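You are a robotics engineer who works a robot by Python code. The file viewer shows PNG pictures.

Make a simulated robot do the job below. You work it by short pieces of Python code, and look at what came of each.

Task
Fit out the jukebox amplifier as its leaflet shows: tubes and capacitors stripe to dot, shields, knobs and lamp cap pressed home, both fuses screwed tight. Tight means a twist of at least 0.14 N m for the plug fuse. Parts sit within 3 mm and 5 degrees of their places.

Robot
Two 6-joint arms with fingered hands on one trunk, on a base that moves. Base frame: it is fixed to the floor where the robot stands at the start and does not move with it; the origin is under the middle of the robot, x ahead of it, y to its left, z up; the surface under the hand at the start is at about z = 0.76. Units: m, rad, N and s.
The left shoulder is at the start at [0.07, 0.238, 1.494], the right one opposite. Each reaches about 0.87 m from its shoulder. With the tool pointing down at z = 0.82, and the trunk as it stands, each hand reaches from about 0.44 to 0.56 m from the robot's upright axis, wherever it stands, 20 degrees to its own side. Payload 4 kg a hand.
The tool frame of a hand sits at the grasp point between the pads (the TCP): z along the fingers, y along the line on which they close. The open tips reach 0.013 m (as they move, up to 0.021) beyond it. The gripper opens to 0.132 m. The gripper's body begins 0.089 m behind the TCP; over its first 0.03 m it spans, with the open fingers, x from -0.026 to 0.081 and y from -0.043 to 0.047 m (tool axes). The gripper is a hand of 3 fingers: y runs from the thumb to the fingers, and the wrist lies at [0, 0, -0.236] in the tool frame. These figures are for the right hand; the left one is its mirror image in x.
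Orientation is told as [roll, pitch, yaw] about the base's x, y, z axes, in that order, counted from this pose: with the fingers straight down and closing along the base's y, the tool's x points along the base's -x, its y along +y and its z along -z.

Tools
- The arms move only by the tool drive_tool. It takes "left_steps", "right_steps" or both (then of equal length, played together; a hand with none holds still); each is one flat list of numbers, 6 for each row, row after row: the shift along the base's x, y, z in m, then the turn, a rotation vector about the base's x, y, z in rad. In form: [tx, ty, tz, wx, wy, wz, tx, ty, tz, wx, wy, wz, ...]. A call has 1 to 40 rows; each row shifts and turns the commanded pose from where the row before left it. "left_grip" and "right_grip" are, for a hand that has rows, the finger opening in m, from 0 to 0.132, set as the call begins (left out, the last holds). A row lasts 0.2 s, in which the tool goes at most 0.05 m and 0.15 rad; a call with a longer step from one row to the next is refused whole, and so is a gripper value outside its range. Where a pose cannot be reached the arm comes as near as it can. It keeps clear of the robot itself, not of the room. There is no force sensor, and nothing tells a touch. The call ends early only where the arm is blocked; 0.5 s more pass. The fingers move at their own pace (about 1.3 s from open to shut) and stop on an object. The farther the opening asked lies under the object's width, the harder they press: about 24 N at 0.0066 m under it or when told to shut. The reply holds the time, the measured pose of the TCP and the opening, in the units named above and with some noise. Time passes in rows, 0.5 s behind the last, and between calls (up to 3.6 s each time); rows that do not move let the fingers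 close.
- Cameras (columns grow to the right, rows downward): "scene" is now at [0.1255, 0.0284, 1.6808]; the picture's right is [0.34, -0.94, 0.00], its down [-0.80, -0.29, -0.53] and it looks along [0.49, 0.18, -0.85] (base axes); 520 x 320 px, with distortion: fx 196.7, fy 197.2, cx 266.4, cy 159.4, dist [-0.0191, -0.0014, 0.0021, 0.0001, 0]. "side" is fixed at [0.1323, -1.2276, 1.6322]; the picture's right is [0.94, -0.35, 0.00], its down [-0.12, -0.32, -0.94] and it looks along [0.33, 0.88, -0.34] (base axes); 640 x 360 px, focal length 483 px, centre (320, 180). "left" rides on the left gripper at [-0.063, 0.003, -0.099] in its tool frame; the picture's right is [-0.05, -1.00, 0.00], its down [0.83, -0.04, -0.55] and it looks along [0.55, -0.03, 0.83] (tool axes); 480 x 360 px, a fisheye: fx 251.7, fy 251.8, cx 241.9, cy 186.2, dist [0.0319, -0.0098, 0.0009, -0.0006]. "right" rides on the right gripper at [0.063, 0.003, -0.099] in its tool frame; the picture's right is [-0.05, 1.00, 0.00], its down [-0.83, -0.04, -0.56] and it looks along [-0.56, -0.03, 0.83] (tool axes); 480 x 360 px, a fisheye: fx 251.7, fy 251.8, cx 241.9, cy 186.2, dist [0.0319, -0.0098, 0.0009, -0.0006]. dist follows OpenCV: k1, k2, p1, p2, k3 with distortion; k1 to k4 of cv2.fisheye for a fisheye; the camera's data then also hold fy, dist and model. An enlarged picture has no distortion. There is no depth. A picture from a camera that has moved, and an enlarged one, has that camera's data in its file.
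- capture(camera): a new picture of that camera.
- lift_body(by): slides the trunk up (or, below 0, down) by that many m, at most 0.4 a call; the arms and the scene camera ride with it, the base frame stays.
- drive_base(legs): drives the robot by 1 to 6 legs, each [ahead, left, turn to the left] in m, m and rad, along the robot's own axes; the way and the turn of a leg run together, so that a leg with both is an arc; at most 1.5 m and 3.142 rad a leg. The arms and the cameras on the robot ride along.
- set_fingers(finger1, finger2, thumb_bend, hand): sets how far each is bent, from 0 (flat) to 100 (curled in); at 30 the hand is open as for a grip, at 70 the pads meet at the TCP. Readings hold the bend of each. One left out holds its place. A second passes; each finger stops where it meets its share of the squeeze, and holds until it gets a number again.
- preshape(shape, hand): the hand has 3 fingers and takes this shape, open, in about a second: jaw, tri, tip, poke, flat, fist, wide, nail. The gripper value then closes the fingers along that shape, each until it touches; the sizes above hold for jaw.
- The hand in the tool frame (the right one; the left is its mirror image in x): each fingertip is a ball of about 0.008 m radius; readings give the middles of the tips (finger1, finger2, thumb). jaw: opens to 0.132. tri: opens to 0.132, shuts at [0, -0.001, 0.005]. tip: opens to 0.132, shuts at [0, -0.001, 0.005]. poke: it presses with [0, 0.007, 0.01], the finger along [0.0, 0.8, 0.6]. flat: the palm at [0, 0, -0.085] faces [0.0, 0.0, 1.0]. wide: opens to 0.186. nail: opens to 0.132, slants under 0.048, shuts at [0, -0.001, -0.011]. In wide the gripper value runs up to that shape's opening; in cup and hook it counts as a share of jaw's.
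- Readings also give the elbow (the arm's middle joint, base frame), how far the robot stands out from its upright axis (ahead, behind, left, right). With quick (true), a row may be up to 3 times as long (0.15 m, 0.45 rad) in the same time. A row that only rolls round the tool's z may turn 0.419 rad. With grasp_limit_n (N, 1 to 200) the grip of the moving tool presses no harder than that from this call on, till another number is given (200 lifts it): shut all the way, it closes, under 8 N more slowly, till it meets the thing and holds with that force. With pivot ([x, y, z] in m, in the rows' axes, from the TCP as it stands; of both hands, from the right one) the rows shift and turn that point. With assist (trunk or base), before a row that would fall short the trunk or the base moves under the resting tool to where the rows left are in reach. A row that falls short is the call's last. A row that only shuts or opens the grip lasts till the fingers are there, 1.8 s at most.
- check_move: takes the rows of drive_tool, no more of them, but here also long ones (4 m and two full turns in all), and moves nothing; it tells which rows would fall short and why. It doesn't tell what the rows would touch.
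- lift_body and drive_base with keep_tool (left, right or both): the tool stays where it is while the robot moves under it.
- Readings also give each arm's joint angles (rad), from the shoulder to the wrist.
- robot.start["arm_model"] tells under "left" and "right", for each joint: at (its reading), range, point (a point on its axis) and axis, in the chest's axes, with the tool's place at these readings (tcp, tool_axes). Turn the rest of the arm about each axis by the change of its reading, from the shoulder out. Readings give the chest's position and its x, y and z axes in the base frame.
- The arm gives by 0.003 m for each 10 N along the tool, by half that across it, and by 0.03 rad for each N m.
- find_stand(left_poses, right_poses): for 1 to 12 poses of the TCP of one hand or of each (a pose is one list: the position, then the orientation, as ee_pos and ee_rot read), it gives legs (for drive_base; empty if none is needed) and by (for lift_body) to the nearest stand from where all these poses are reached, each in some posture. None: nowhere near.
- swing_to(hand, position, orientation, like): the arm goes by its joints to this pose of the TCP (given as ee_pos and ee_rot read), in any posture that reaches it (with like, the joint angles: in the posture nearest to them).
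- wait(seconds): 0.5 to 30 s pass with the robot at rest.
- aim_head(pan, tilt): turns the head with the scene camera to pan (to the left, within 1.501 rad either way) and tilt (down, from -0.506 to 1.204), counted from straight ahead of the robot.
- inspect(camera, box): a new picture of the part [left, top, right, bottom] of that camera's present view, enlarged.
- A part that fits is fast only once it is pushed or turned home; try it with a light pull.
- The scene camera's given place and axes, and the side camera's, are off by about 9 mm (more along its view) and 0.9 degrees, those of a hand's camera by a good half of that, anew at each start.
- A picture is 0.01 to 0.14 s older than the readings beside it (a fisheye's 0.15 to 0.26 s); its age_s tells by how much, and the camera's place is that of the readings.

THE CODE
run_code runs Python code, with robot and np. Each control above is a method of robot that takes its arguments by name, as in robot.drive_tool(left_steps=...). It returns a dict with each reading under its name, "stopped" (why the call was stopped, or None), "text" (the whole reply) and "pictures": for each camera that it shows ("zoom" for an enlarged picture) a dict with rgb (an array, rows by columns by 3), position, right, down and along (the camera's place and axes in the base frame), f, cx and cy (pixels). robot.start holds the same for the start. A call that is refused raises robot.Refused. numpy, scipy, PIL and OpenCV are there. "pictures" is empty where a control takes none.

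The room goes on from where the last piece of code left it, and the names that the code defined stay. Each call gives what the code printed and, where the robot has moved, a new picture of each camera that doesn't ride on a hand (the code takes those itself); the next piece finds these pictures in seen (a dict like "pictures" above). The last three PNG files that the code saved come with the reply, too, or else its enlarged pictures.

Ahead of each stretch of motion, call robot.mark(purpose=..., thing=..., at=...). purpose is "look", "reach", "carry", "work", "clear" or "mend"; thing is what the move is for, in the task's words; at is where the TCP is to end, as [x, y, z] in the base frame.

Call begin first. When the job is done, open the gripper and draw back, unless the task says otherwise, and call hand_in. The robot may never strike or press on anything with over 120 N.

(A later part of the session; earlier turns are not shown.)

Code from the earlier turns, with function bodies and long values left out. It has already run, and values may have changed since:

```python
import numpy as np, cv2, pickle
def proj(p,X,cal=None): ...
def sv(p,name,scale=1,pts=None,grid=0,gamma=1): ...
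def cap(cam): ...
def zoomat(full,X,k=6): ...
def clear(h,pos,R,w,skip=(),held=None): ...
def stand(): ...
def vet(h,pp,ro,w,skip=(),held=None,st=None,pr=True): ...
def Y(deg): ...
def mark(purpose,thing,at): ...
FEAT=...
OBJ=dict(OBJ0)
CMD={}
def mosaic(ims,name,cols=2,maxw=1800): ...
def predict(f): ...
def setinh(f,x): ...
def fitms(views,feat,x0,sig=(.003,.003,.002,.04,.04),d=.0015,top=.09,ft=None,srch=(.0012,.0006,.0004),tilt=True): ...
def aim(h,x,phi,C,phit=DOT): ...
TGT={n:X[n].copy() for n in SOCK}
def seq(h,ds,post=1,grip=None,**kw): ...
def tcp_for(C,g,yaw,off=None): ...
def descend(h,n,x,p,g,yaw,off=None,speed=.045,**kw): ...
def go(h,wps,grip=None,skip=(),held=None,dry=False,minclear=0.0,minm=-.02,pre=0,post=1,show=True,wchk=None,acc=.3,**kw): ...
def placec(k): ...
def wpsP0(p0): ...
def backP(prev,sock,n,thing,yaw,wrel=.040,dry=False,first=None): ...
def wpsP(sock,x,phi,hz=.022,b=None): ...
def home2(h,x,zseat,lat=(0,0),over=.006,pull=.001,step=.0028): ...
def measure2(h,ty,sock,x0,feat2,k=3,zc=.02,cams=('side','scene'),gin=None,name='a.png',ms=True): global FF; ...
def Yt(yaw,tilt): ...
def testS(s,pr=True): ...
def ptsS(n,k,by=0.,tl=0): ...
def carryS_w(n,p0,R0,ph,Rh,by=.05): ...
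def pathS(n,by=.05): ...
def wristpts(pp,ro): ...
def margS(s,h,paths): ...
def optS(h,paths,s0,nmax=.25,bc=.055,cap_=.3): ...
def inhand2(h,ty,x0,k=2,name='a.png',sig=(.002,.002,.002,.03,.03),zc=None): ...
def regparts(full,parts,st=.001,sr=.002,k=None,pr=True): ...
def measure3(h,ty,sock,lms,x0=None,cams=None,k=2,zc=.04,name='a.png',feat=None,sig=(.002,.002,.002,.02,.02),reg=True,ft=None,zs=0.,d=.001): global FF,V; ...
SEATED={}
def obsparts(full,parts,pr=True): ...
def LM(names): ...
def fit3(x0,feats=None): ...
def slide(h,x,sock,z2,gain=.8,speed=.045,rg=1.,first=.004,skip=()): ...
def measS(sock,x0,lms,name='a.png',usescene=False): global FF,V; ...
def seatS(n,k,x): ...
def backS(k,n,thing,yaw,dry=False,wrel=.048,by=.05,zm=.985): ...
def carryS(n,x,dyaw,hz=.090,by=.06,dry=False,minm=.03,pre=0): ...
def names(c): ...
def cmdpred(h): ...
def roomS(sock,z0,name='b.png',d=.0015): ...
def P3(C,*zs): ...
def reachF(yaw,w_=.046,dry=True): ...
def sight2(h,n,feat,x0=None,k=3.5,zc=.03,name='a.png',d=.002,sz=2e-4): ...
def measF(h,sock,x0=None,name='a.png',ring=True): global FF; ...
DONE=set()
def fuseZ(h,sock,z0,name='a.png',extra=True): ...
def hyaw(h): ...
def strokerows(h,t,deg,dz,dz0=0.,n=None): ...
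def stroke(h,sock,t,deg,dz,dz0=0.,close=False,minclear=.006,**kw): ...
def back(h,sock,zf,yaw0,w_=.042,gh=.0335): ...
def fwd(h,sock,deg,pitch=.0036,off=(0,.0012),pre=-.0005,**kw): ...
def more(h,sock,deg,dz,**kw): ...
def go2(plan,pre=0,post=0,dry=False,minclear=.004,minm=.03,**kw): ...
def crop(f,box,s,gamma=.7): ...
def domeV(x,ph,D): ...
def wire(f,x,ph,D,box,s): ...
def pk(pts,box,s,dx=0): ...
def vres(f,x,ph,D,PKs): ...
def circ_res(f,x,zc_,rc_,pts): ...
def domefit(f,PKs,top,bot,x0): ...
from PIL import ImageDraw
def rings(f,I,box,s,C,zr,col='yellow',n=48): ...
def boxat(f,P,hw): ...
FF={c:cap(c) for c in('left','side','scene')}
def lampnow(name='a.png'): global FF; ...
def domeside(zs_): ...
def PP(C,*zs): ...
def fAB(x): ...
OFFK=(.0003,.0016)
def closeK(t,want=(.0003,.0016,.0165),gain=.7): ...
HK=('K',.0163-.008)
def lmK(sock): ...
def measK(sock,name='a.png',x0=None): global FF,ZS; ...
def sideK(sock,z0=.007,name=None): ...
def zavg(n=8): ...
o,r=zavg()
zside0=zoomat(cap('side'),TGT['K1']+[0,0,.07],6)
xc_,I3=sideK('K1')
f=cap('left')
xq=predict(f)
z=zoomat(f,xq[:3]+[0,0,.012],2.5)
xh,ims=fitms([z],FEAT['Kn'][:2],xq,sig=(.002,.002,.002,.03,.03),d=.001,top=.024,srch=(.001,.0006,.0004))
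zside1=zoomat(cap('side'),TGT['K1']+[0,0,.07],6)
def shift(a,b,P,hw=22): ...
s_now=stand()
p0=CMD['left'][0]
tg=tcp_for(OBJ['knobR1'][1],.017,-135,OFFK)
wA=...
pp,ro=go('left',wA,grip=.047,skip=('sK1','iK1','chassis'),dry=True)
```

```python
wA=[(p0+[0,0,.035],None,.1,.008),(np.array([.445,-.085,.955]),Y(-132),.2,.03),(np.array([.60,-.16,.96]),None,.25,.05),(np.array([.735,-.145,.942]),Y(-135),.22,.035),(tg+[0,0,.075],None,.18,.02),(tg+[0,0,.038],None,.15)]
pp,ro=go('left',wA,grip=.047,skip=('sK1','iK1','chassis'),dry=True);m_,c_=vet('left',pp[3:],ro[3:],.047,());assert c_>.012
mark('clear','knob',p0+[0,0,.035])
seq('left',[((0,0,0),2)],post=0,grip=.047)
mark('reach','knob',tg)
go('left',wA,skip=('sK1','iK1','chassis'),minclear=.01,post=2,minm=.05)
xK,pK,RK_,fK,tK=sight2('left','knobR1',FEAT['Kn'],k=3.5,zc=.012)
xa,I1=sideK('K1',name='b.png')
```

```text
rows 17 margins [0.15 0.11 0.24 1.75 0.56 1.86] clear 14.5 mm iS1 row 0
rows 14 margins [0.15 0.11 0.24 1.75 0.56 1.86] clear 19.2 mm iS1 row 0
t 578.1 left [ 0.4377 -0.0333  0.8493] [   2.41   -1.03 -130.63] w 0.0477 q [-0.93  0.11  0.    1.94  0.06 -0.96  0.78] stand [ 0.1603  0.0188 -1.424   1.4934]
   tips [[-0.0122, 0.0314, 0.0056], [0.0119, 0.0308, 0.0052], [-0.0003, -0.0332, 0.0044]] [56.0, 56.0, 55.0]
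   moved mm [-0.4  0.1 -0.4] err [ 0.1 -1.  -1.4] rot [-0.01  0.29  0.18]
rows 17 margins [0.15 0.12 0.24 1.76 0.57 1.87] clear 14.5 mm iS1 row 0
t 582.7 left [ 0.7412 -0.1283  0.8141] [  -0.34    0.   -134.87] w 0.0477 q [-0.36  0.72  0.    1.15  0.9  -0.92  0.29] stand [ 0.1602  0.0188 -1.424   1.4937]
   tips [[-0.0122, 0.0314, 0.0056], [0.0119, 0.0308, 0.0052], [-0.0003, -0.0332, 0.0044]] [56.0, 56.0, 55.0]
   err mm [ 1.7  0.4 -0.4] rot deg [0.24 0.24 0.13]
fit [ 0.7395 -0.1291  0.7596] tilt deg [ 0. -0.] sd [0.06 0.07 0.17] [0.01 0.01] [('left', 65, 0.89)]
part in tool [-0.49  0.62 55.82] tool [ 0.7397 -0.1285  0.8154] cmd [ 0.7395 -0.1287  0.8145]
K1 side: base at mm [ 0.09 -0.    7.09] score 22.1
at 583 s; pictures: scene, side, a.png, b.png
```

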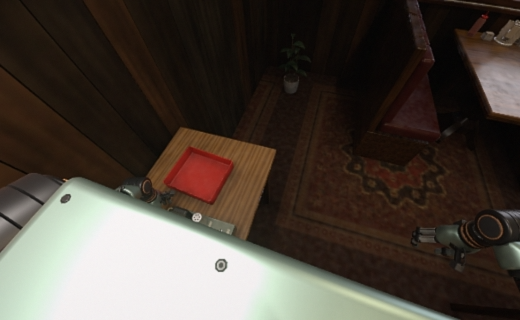

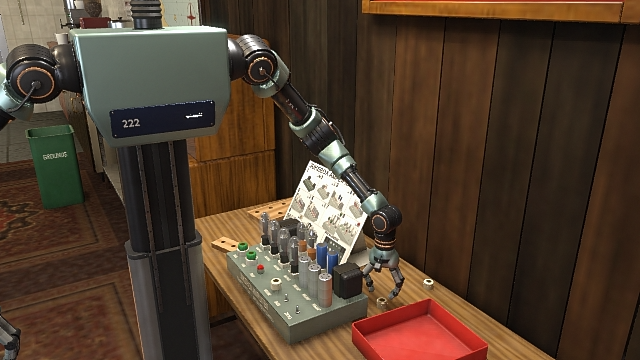

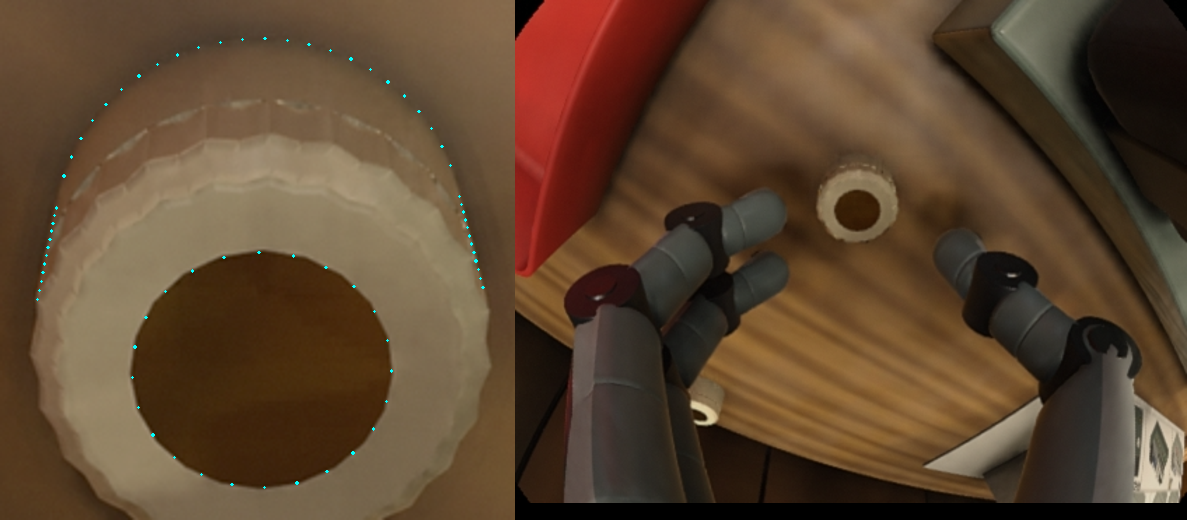

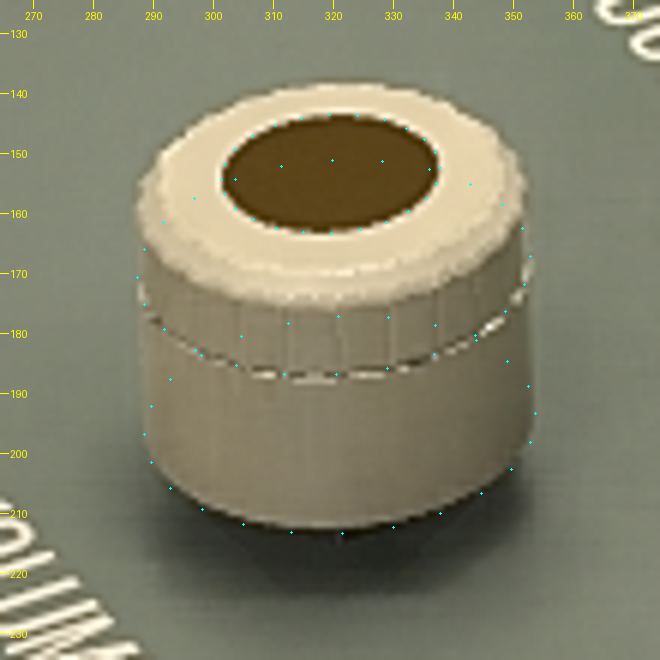

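```python
OBJ['knobR1']=('K',xK[:3].copy())
descend('left','knobR1',xK,pK,.0175,-135,off=(.0002,.001),speed=.06)
xK2,pK2,_,fK2,tK2=sight2('left','knobR1',FEAT['Kn'],k=2.5,zc=.012,sz=.002,name='b.png')
assert np.linalg.norm(tK2-[.0002,.001,.017])<.003
xh=closeK(tK2,want=(.0002,.001,.017))
p0=CMD['left'][0]
ph_,Rh_=aim('left',cmdpred('left'),None,TGT['K2']+[0,0,.027]);Rh_=Y(-130)
wB=[(p0+[0,0,.03],None,.1,.008),(p0+[0,-.002,.10],None,.18,.02),(np.array([.735,-.145,.947]),None,.2,.035),(np.array([.60,-.16,.962]),None,.25,.05),(np.array([.452,-.11,.96]),Rh_,.22,.03),(ph_+[0,0,.03],None,.15,.01),(ph_+[0,0,.005],None,.1)]
pp,ro=go('left',wB,skip=('knobR1','table','sK2'),held=HK,dry=True)
```

```text
rows 5 margins [0.79 0.64 0.43 1.98 0.56 2.7 ] clear 3.2 mm table row 5
t 584.2 left [ 0.7371 -0.128   0.7761] [  -0.34   -0.11 -134.87] w 0.0477 q [-0.23  0.63  0.    0.93  0.86 -0.86  0.16] stand [ 0.1603  0.0188 -1.424   1.4937]
   tips [[-0.0122, 0.0314, 0.0056], [0.0119, 0.0308, 0.0052], [-0.0003, -0.0332, 0.0044]] [56.0, 56.0, 55.0]
   err mm [-1.3  0.8 -0.1] rot deg [0.16 0.32 0.13]
fit [ 0.7411 -0.1294  0.7599] tilt deg [ 0. -0.] sd [0.08 0.09 0.21] [0.01 0.01] [('left', 71, 0.99)]
part in tool [ 0.52  3.25 16.88] tool [ 0.7385 -0.1275  0.7768] cmd [ 0.7384 -0.1288  0.7762]
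t 585.7 left [ 0.7399 -0.131   0.7772] [  -0.34    0.   -134.87] w 0.0271 q [-0.22  0.63  0.    0.92  0.86 -0.86  0.15] stand [ 0.1603  0.0188 -1.424   1.4937]
   tips [[-0.0125, 0.0182, 0.0053], [0.0121, 0.0195, 0.0048], [-0.0003, -0.0246, 0.0043]] [64.0, 62.0, 60.0]
   moved mm [ 2.8 -3.   1.1] err [ 0.2 -1.2  0.9] rot [0.24 0.24 0.13]
fit [ 0.7416 -0.1288  0.7599] tilt deg [-0.03 -0.08] sd [0.11 0.14 0.29] [0.34 0.31] [('left', 44, 1.0)]
in hand [ 0.72  0.1  17.87] [-0.17 -0.37]
rows 17 margins [0.33 0.07 0.25 1.76 0.53 1.91] clear 18.4 mm iS2 row 17
at 586 s; pictures: scene, side, b.png, a.png
```

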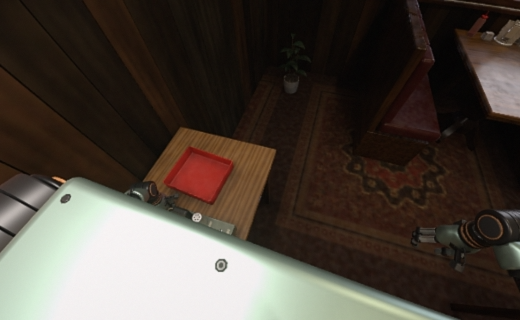

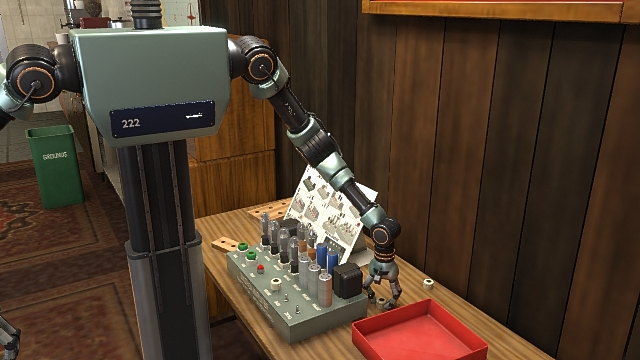

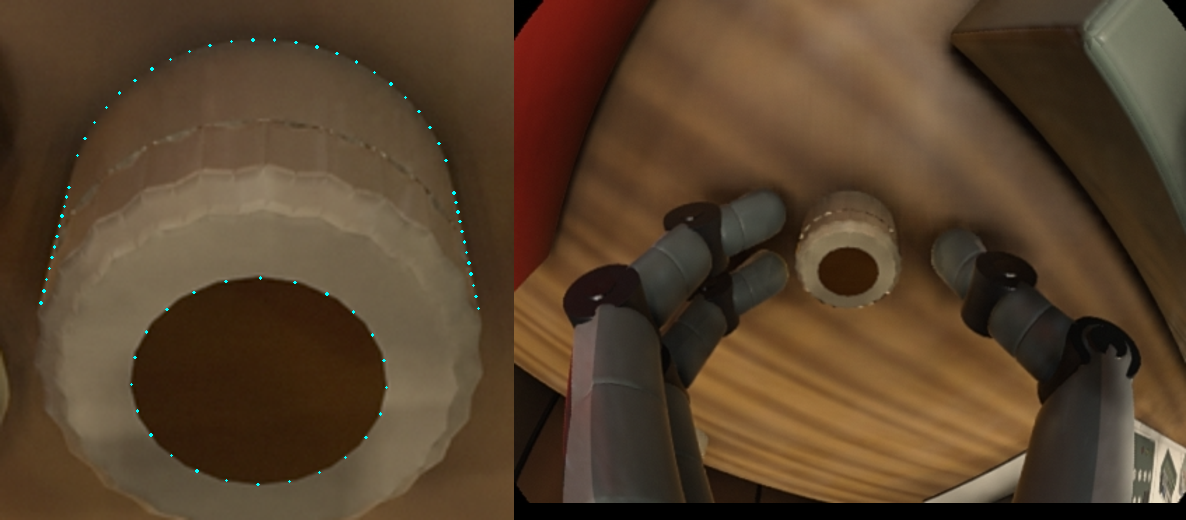

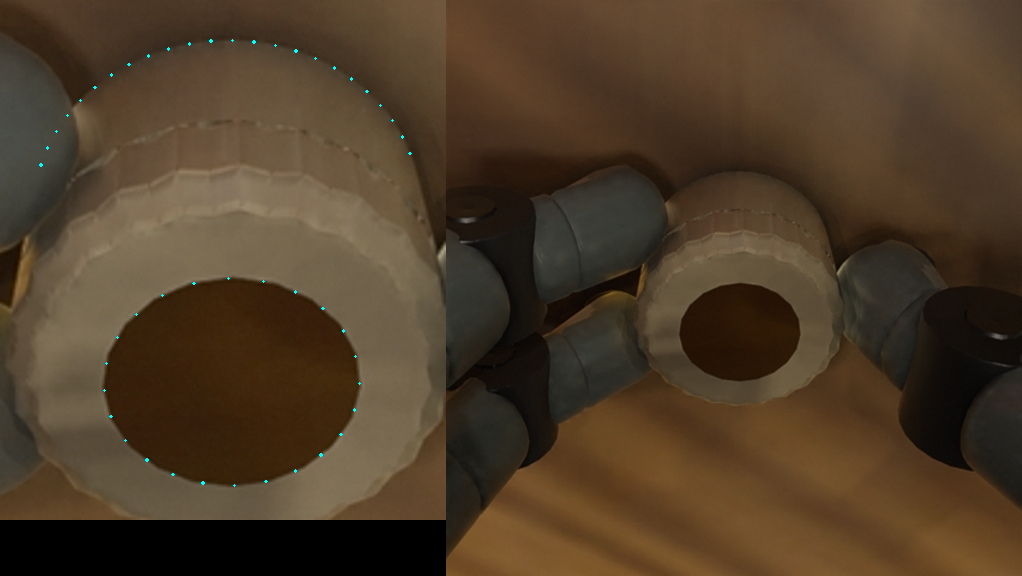

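```python
mark('carry','knob',tcp_for(TGT['K2'],.0235,-130,(0,0)))
go('left',wB,skip=('knobR1','table','sK2'),held=HK,minclear=.012,minm=.04,pre=1,post=2)
xh,xs_,x=measK('K2')
```

```text
rows 17 margins [0.33 0.07 0.25 1.76 0.53 1.91] clear 18.4 mm iS2 row 17
t 589.8 left [ 0.4503 -0.0966  0.8795] [  -0.34    0.   -129.83] w 0.0238 q [-0.78  0.16  0.    2.02  0.13 -1.24  0.8 ] stand [ 0.1603  0.0188 -1.424   1.4936]
   tips [[-0.0118, 0.0157, 0.0038], [0.0118, 0.0178, 0.0049], [-0.0004, -0.0193, 0.0027]] [65.0, 64.0, 62.0]
   err mm [ 0.   1.  -0.4] rot deg [0.22 0.26 0.17]
 reg left 2 [ 0.02 -0.61 -0.26  0.51 -0.17 -4.59] rms 0.54
left K3(0.3,-0.1|0.58) O4(-0.2,0.1|0.83) K1(0.3,1.4|0.11)
 reg left 2 [ 0.02 -0.57 -0.33  0.51 -0.16 -4.97] rms 0.55
fit [ 0.4509 -0.0965  0.8627] tilt deg [-0.12  2.85] sd [0.1  0.17 0.28] [0.37 0.32] [('left', 42, 1.0)]
in hand [ 1.3   0.08 16.07] [1.86 1.78]
hand-only [ 0.12  0.65 32.67] side-only [ 0.76  0.65 33.1 ] BOTH [ 0.07  0.57 32.87] tilt [-0.12  2.85] cmd z 0.8799
at 590 s; pictures: scene, side, a.png
```

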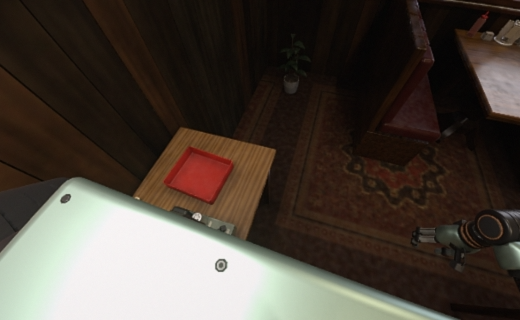

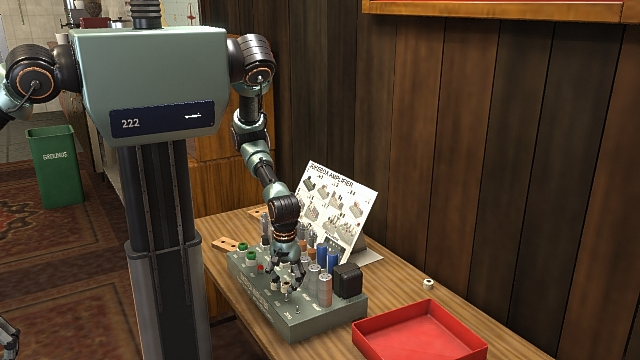

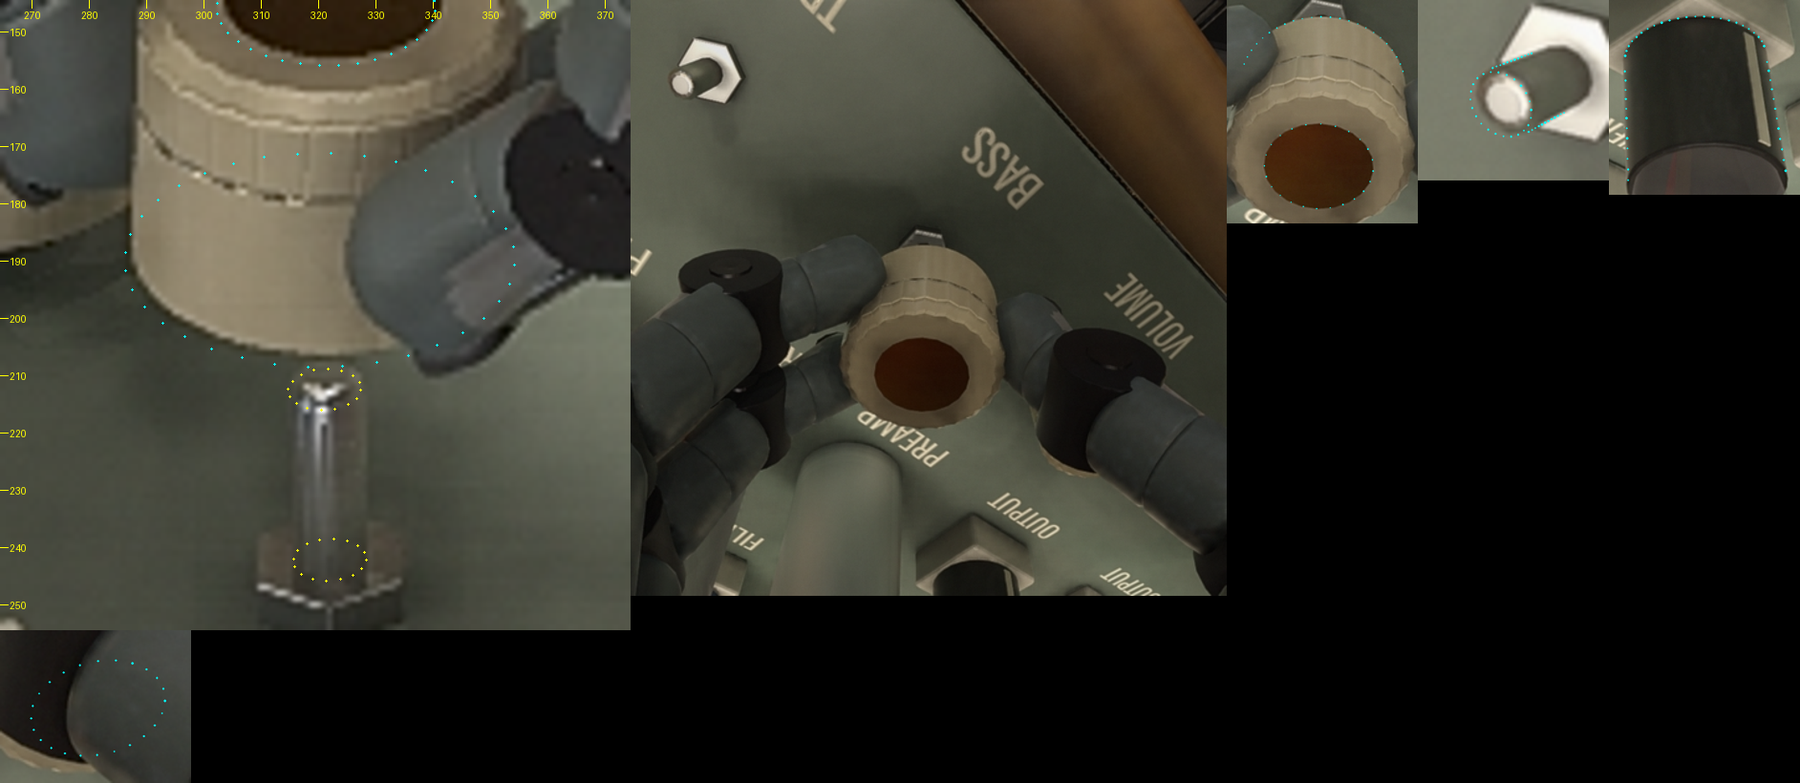

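```python
slide('left',np.r_[TGT['K2']+[.00065,.00055,.033],xh[3:]],'K2',.024,gain=.9,rg=.95,first=.003)
xh,xs_,x=measK('K2')
```

```text
t 590.9 left [ 0.4482 -0.097   0.8698] [   1.78    1.83 -129.77] w 0.0238 q [-0.77  0.09  0.    1.98  0.02 -1.22  0.79] stand [ 0.1603  0.0188 -1.424   1.4936]
   tips [[-0.0118, 0.0157, 0.0038], [0.0118, 0.0178, 0.0049], [-0.0004, -0.0193, 0.0027]] [65.0, 64.0, 62.0]
   moved mm [-2.1 -0.4 -9.7] err [-0.7  1.1 -1. ] rot [0.15 0.17 0.2 ]
 reg left 2 [-0.57  0.3  -0.46  0.86 -0.07 -2.33] rms 0.59
left K3(0.3,-0.1|0.62) O4(-0.1,0.0|0.86) K1(-0.4,-0.2|0.37)
 reg left 2 [-0.54  0.25 -0.47  0.84 -0.07 -2.32] rms 0.59
fit [ 0.4498 -0.0963  0.853 ] tilt deg [ 0.1  -0.01] sd [0.11 0.17 0.28] [0.37 0.33] [('left', 42, 0.98)]
in hand [ 1.28  0.07 16.05] [1.88 1.8 ]
hand-only [-0.98  0.82 23.02] side-only [-0.05  0.83 23.51] BOTH [-1.02  0.75 23.19] tilt [ 0.1  -0.01] cmd z 0.8708
at 591 s; pictures: scene, side, a.png
```

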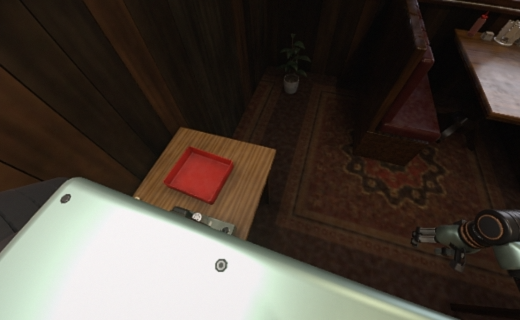

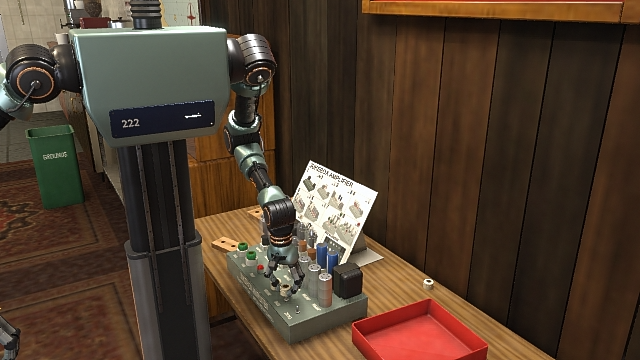

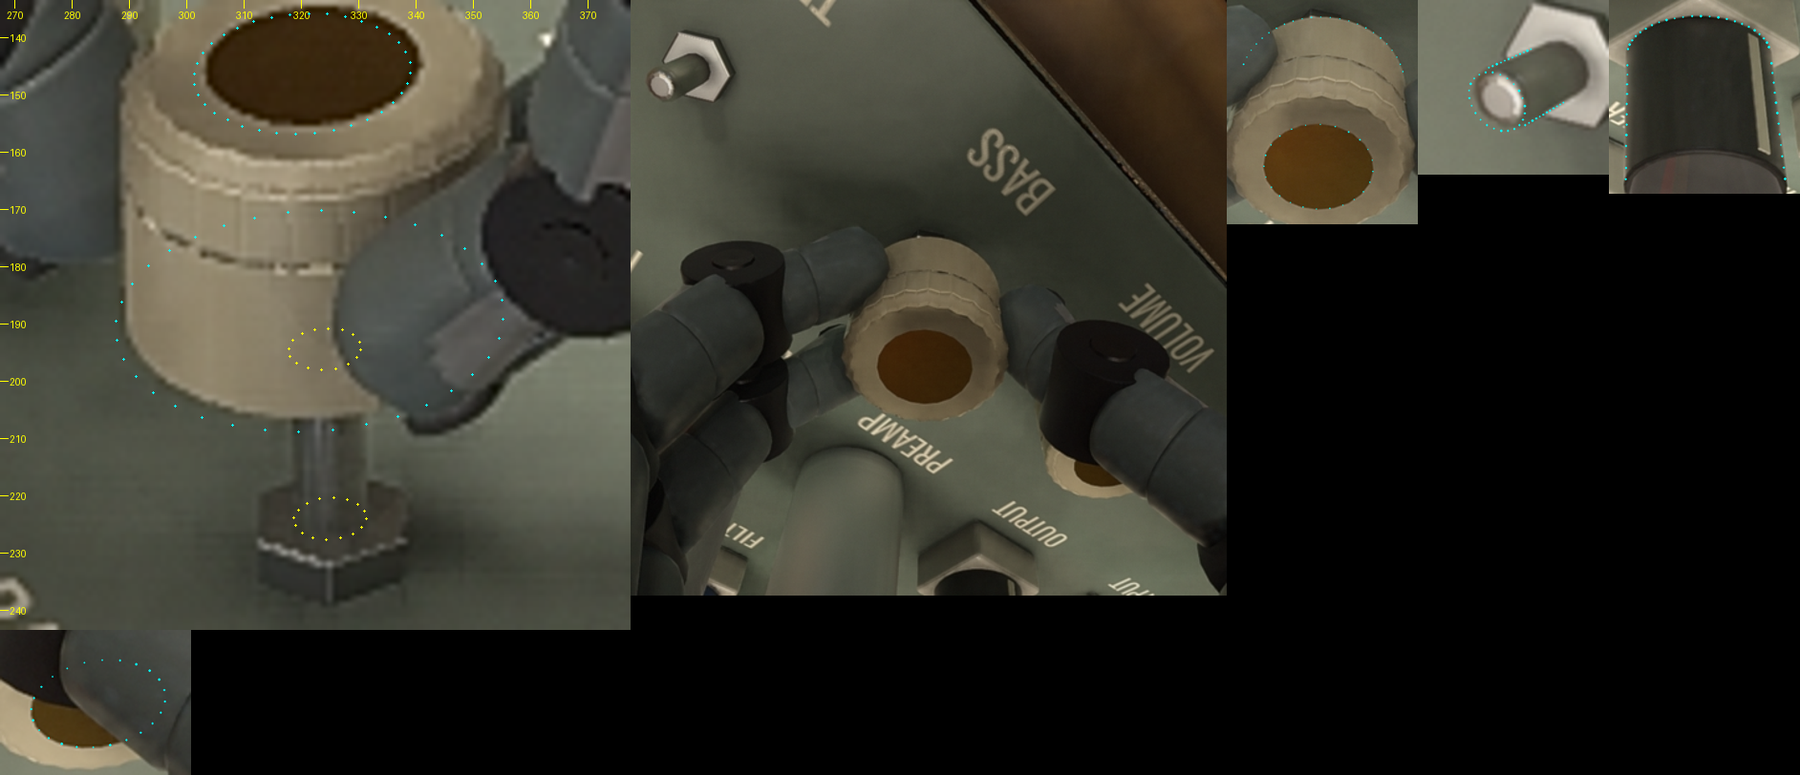

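```python
fh=FF['left']
def hexo(f,I,box,s,C,r_,zs=(0,.004),col='red'):
    d=ImageDraw.Draw(I);a=np.radians(10.68+60*np.arange(6))
    for z_ in zs:
        for q_ in proj(f,C+np.c_[r_*np.cos(a),r_*np.sin(a),np.full(6,z_)]):
            a_,b_=(q_[0]-box[0]+.5)*s,(q_[1]-box[1]+.5)*s;d.ellipse([a_-2,b_-2,a_+2,b_+2],fill=col)
    return I
ims=[]
for k in('K3','K2'):
    z_=zoomat(fh,TGT[k]+[0,0,.004],6);b=boxat(z_,TGT[k]+[0,0,.004],110);ims.append(hexo(z_,crop(z_,b,3,.5),b,3,TGT[k],.0069))
b=boxat(ZS,TGT['K2']+[0,0,.004],25);ims.append(hexo(ZS,crop(ZS,b,10,.6),b,10,TGT['K2'],.0069))
for k in('S1','S2'):
    z_=zoomat(fh,TGT[k]+[-.01,0,0],3);b=(90,90,390,390);ims.append(rings(z_,crop(z_,b,2,.7),b,2,SEATED[k],[(0,.0188)]))
z_=zoomat(fh,SEATED['K1']+[0,0,.02],4);ims.append(rings(z_,crop(z_,b,2,.7),b,2,SEATED['K1'],[(.0238,.0089)]))
mosaic(ims,'a.png',3)
```

```text
at 591 s; pictures: a.png
```

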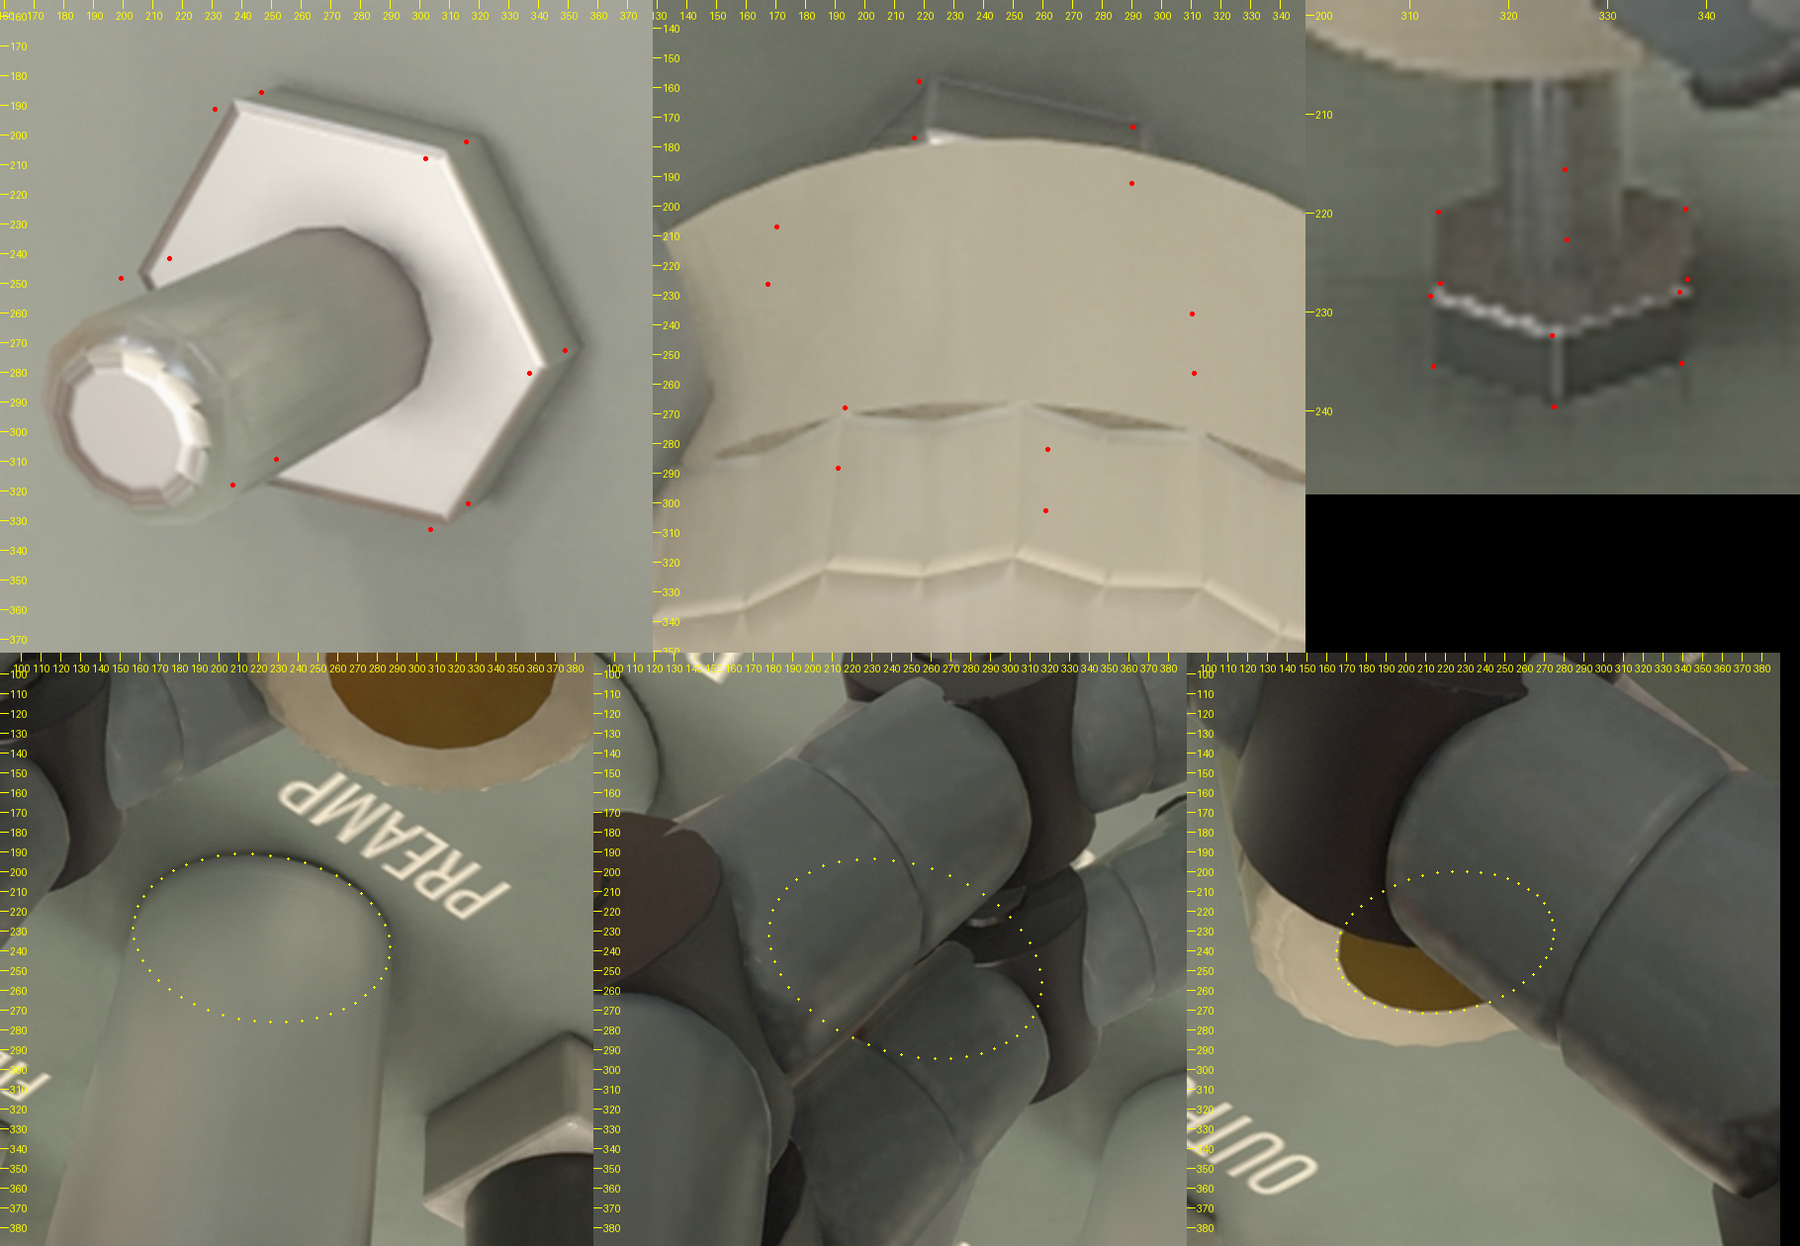

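```python
slide('left',np.r_[TGT['K2']+[-.00045,.0006,.0235],0,0],'K2',.0115,gain=.85,rg=0.,first=.0003,speed=.025)
xh,xs_,x=measK('K2')
zside0=zoomat(FF['side'],TGT['K2']+[0,0,.07],6);zfree0=CMD['left'][0][2]
xa,I1=sideK('K2',z0=.0115)
```

```text
t 591.9 left [ 0.4493 -0.0983  0.857 ] [   1.78    1.89 -129.72] w 0.0239 q [-0.75  0.09  0.    1.94  0.02 -1.19  0.78] stand [ 0.1603  0.0188 -1.424   1.4936]
   tips [[-0.0118, 0.0157, 0.0038], [0.0118, 0.0178, 0.0049], [-0.0004, -0.0193, 0.0027]] [65.0, 64.0, 62.0]
   moved mm [  1.1  -1.3 -12.8] err [ 0.   0.3 -1.8] rot [0.2  0.13 0.26]
 reg left 2 [ 0.75  1.    0.16  0.25 -0.16 -0.16] rms 0.09
left K3(-0.1,0.0|0.54) O4(-1.5,-2.6|0.58) K1(1.7,0.7|0.27)
 reg left 2 [ 0.41  1.04  1.41  1.17 -0.43 -1.12] rms 0.41
fit [ 0.4504 -0.097   0.8424] tilt deg [ 0.25 -0.14] sd [0.11 0.17 0.28] [0.36 0.33] [('left', 42, 1.0)]
in hand [ 1.35  0.07 15.98] [1.68 1.78]
hand-only [-0.36  0.11 12.36] side-only [-0.05  0.11 11.95] BOTH [-0.27  0.28 11.89] tilt [ 0.25 -0.14] cmd z 0.8588
K2 side: base at mm [-0.1   0.   11.97] score 23.0
at 592 s; pictures: scene, side, a.png
```

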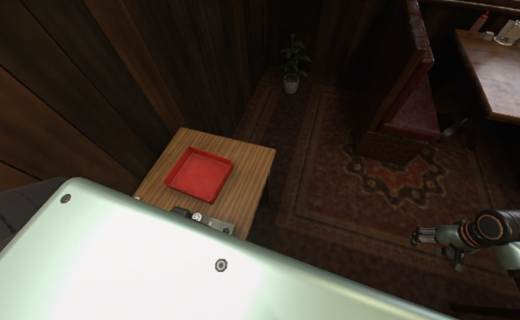

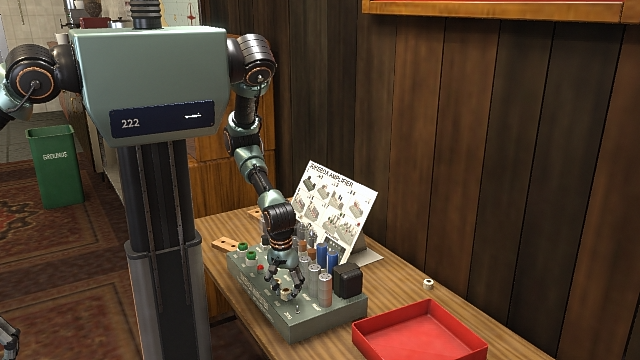

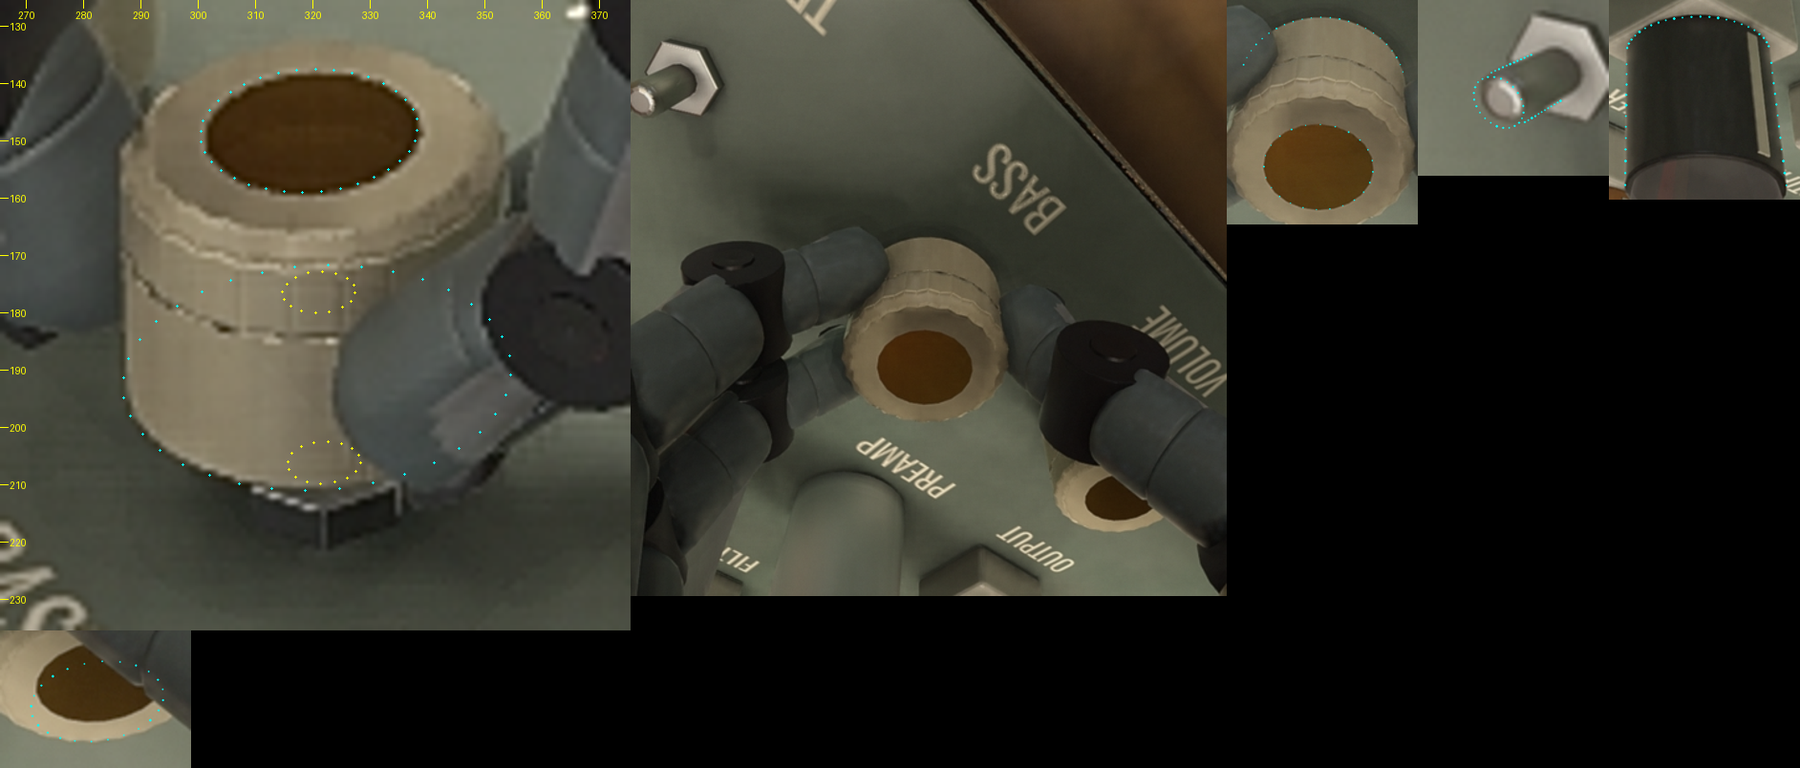

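```python
def homeK(sock,znow,over=.009,pull=-.0008):
    z0=CMD['left'][0][2];zn=z0-(znow-.007);zs0=zoomat(cap('side'),TGT[sock]+[0,0,.07],6)
    mark('work','knob',np.r_[CMD['left'][0][:2],zn])
    seq('left',[((0,0,zn-over-z0),4),((0,0,0),2),((0,0,over+pull),3)],post=1)
    xc_,I3=sideK(sock);f=cap('left');xq=predict(f);z=zoomat(f,xq[:3]+[0,0,.012],2.5)
    xh,ims=fitms([z],FEAT['Kn'][:2],xq,sig=(.002,.002,.002,.03,.03),d=.001,top=.024,srch=(.001,.0006,.0004));setinh(f,xh)
    zs1=zoomat(cap('side'),TGT[sock]+[0,0,.07],6)
    print('palm moved (right, up) mm',shift(zs0,zs1,TGT[sock]+[0,0,.125]),'commanded',(CMD['left'][0][2]-z0)*1000);mosaic([I3,sv(zs1,None,1.5)],'a.png',2);return xc_
xc_=homeK('K2',.01197)
```

```text
t 594.0 left [ 0.4484 -0.0976  0.8528] [   1.95    1.95 -129.72] w 0.0245 q [-0.74  0.08  0.    1.92  0.02 -1.18  0.78] stand [ 0.1602  0.0188 -1.426   1.4932]
   tips [[-0.0118, 0.0157, 0.0038], [0.0118, 0.0178, 0.0049], [-0.0004, -0.0193, 0.0027]] [66.0, 64.0, 62.0]
   moved mm [-0.9  0.7 -4.2] err [-0.9  1.  -0.2] rot [ 0.13 -0.04  0.25]
K2 side: base at mm [ 0.17 -0.    7.57] score 23.0
fit [ 0.4504 -0.0978  0.8377] tilt deg [0.16 0.16] sd [0.11 0.17 0.27] [0.36 0.33] [('left', 42, 1.0)]
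in hand [ 1.39  0.27 15.22] [1.87 2.  ]
palm moved (right, up) mm (np.float64(-0.06), np.float64(-5.0), 0.991) commanded -5.770000000000053
at 594 s; pictures: scene, side, a.png
```

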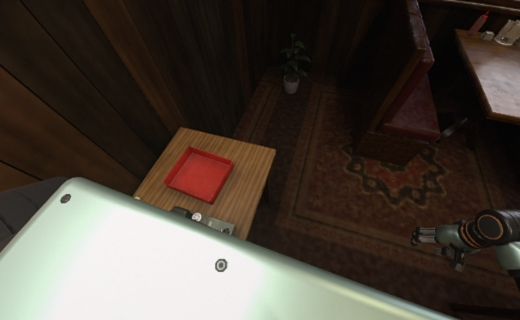

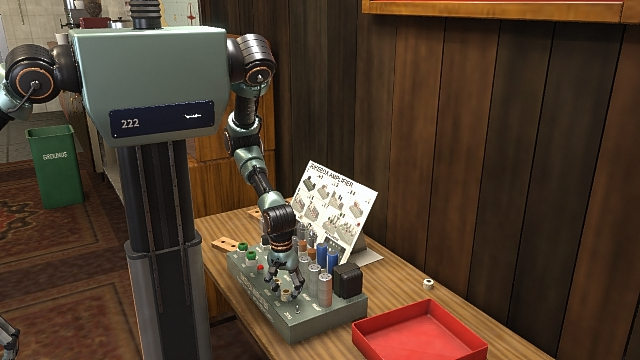

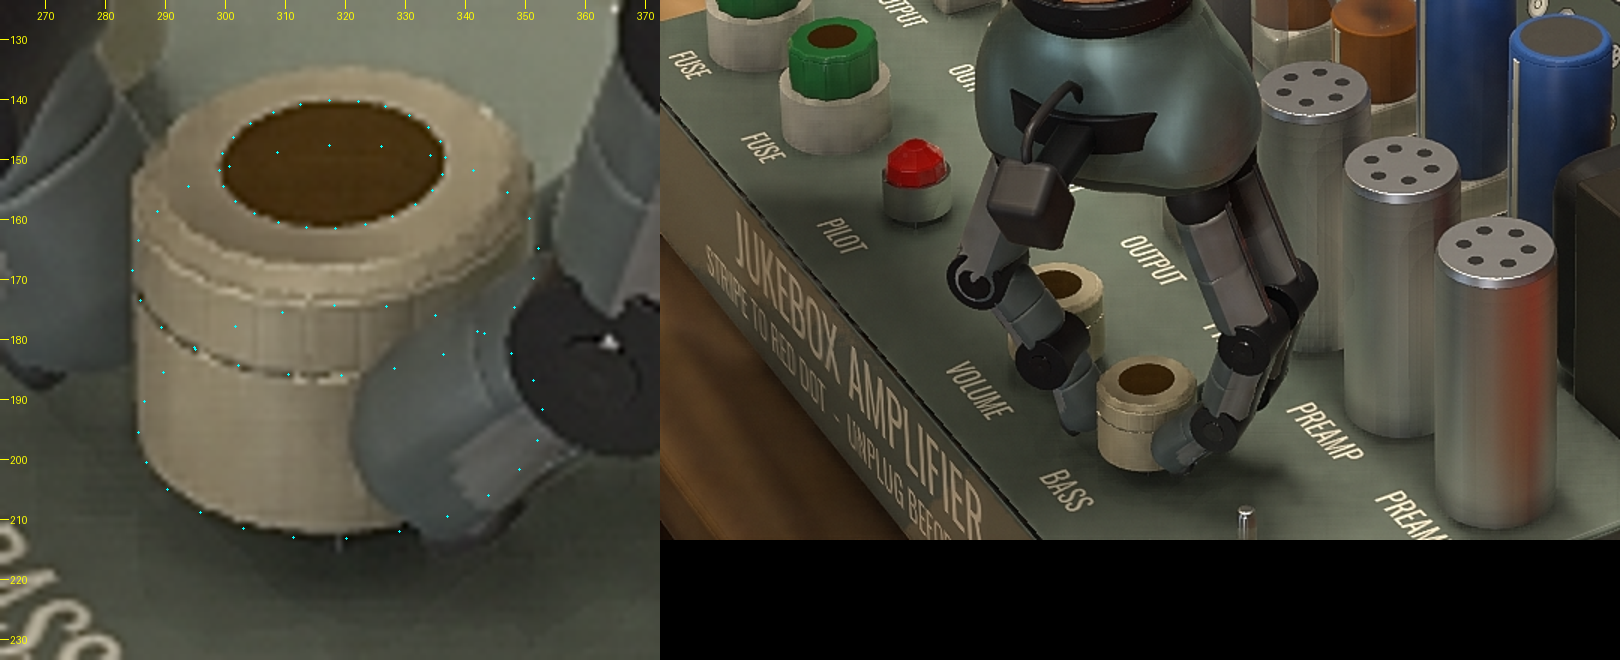

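```python
zs0=zoomat(cap('side'),TGT['K2']+[0,0,.07],6)
seq('left',[((0,0,.0015),2)],post=1)
xc_,I3=sideK('K2',name='a.png');zs1=zoomat(cap('side'),TGT['K2']+[0,0,.07],6)
print('palm moved',shift(zs0,zs1,TGT['K2']+[0,0,.125]))
```

```text
t 594.7 left [ 0.4485 -0.0976  0.8532] [   1.95    1.95 -129.72] w 0.0242 q [-0.74  0.08  0.    1.92  0.02 -1.18  0.78] stand [ 0.1602  0.0188 -1.424   1.4933]
   tips [[-0.0118, 0.0157, 0.0038], [0.0118, 0.0178, 0.0049], [-0.0004, -0.0193, 0.0027]] [65.0, 64.0, 62.0]
   moved mm [0.1 0.  0.4] err [-0.8  1.  -1.3] rot [ 0.13 -0.04  0.25]
K2 side: base at mm [ 0.17 -0.    7.59] score 22.9
palm moved (np.float64(0.25), np.float64(0.46), 0.995)
at 595 s; pictures: scene, side, a.png
```

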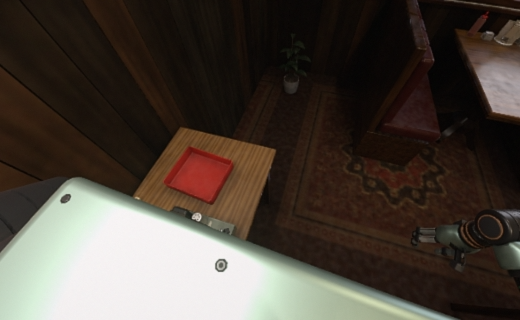

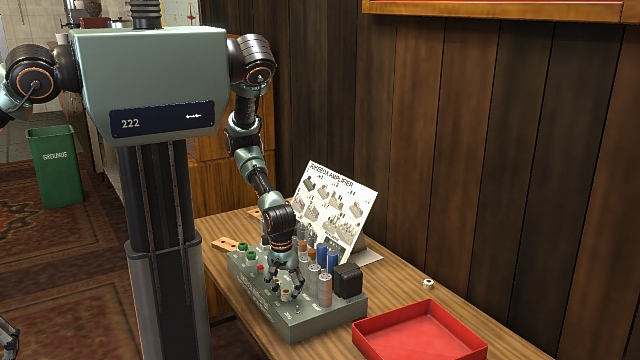

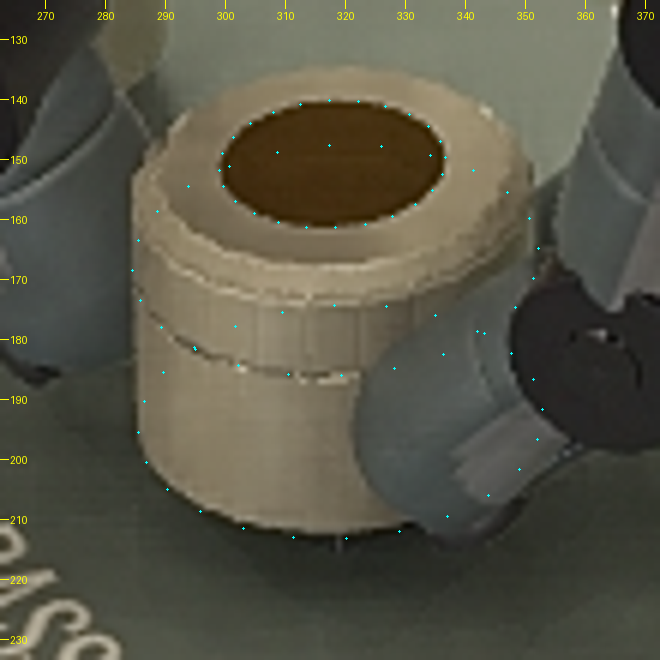

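```python
seq('left',[((0,0,.0008),1)],post=1)
xc_,I3=sideK('K2',name='a.png');zs2=zoomat(cap('side'),TGT['K2']+[0,0,.07],6)
print('palm moved',shift(zs1,zs2,TGT['K2']+[0,0,.125]),'since free',shift(zside0,zs2,TGT['K2']+[0,0,.125]),'commanded',(CMD['left'][0][2]-zfree0)*1000)
```

```text
t 596.0 left [ 0.448  -0.0984  0.8554] [   1.83    1.95 -129.72] w 0.024 q [-0.74  0.09  0.    1.92  0.02 -1.18  0.78] stand [ 0.1603  0.0189 -1.424   1.4935]
   tips [[-0.0118, 0.0157, 0.0038], [0.0118, 0.0178, 0.0049], [-0.0004, -0.0193, 0.0027]] [66.0, 64.0, 62.0]
   moved mm [-0.5 -0.8  2.2] err [-1.3  0.2  0.1] rot [0.2  0.05 0.26]
K2 side: base at mm [ 0.69 -0.    9.43] score 21.3
palm moved (np.float64(0.44), np.float64(1.71), 0.992) since free (np.float64(0.62), np.float64(-2.83), 0.989) commanded -3.470000000000084
at 596 s; pictures: scene, side, a.png
```

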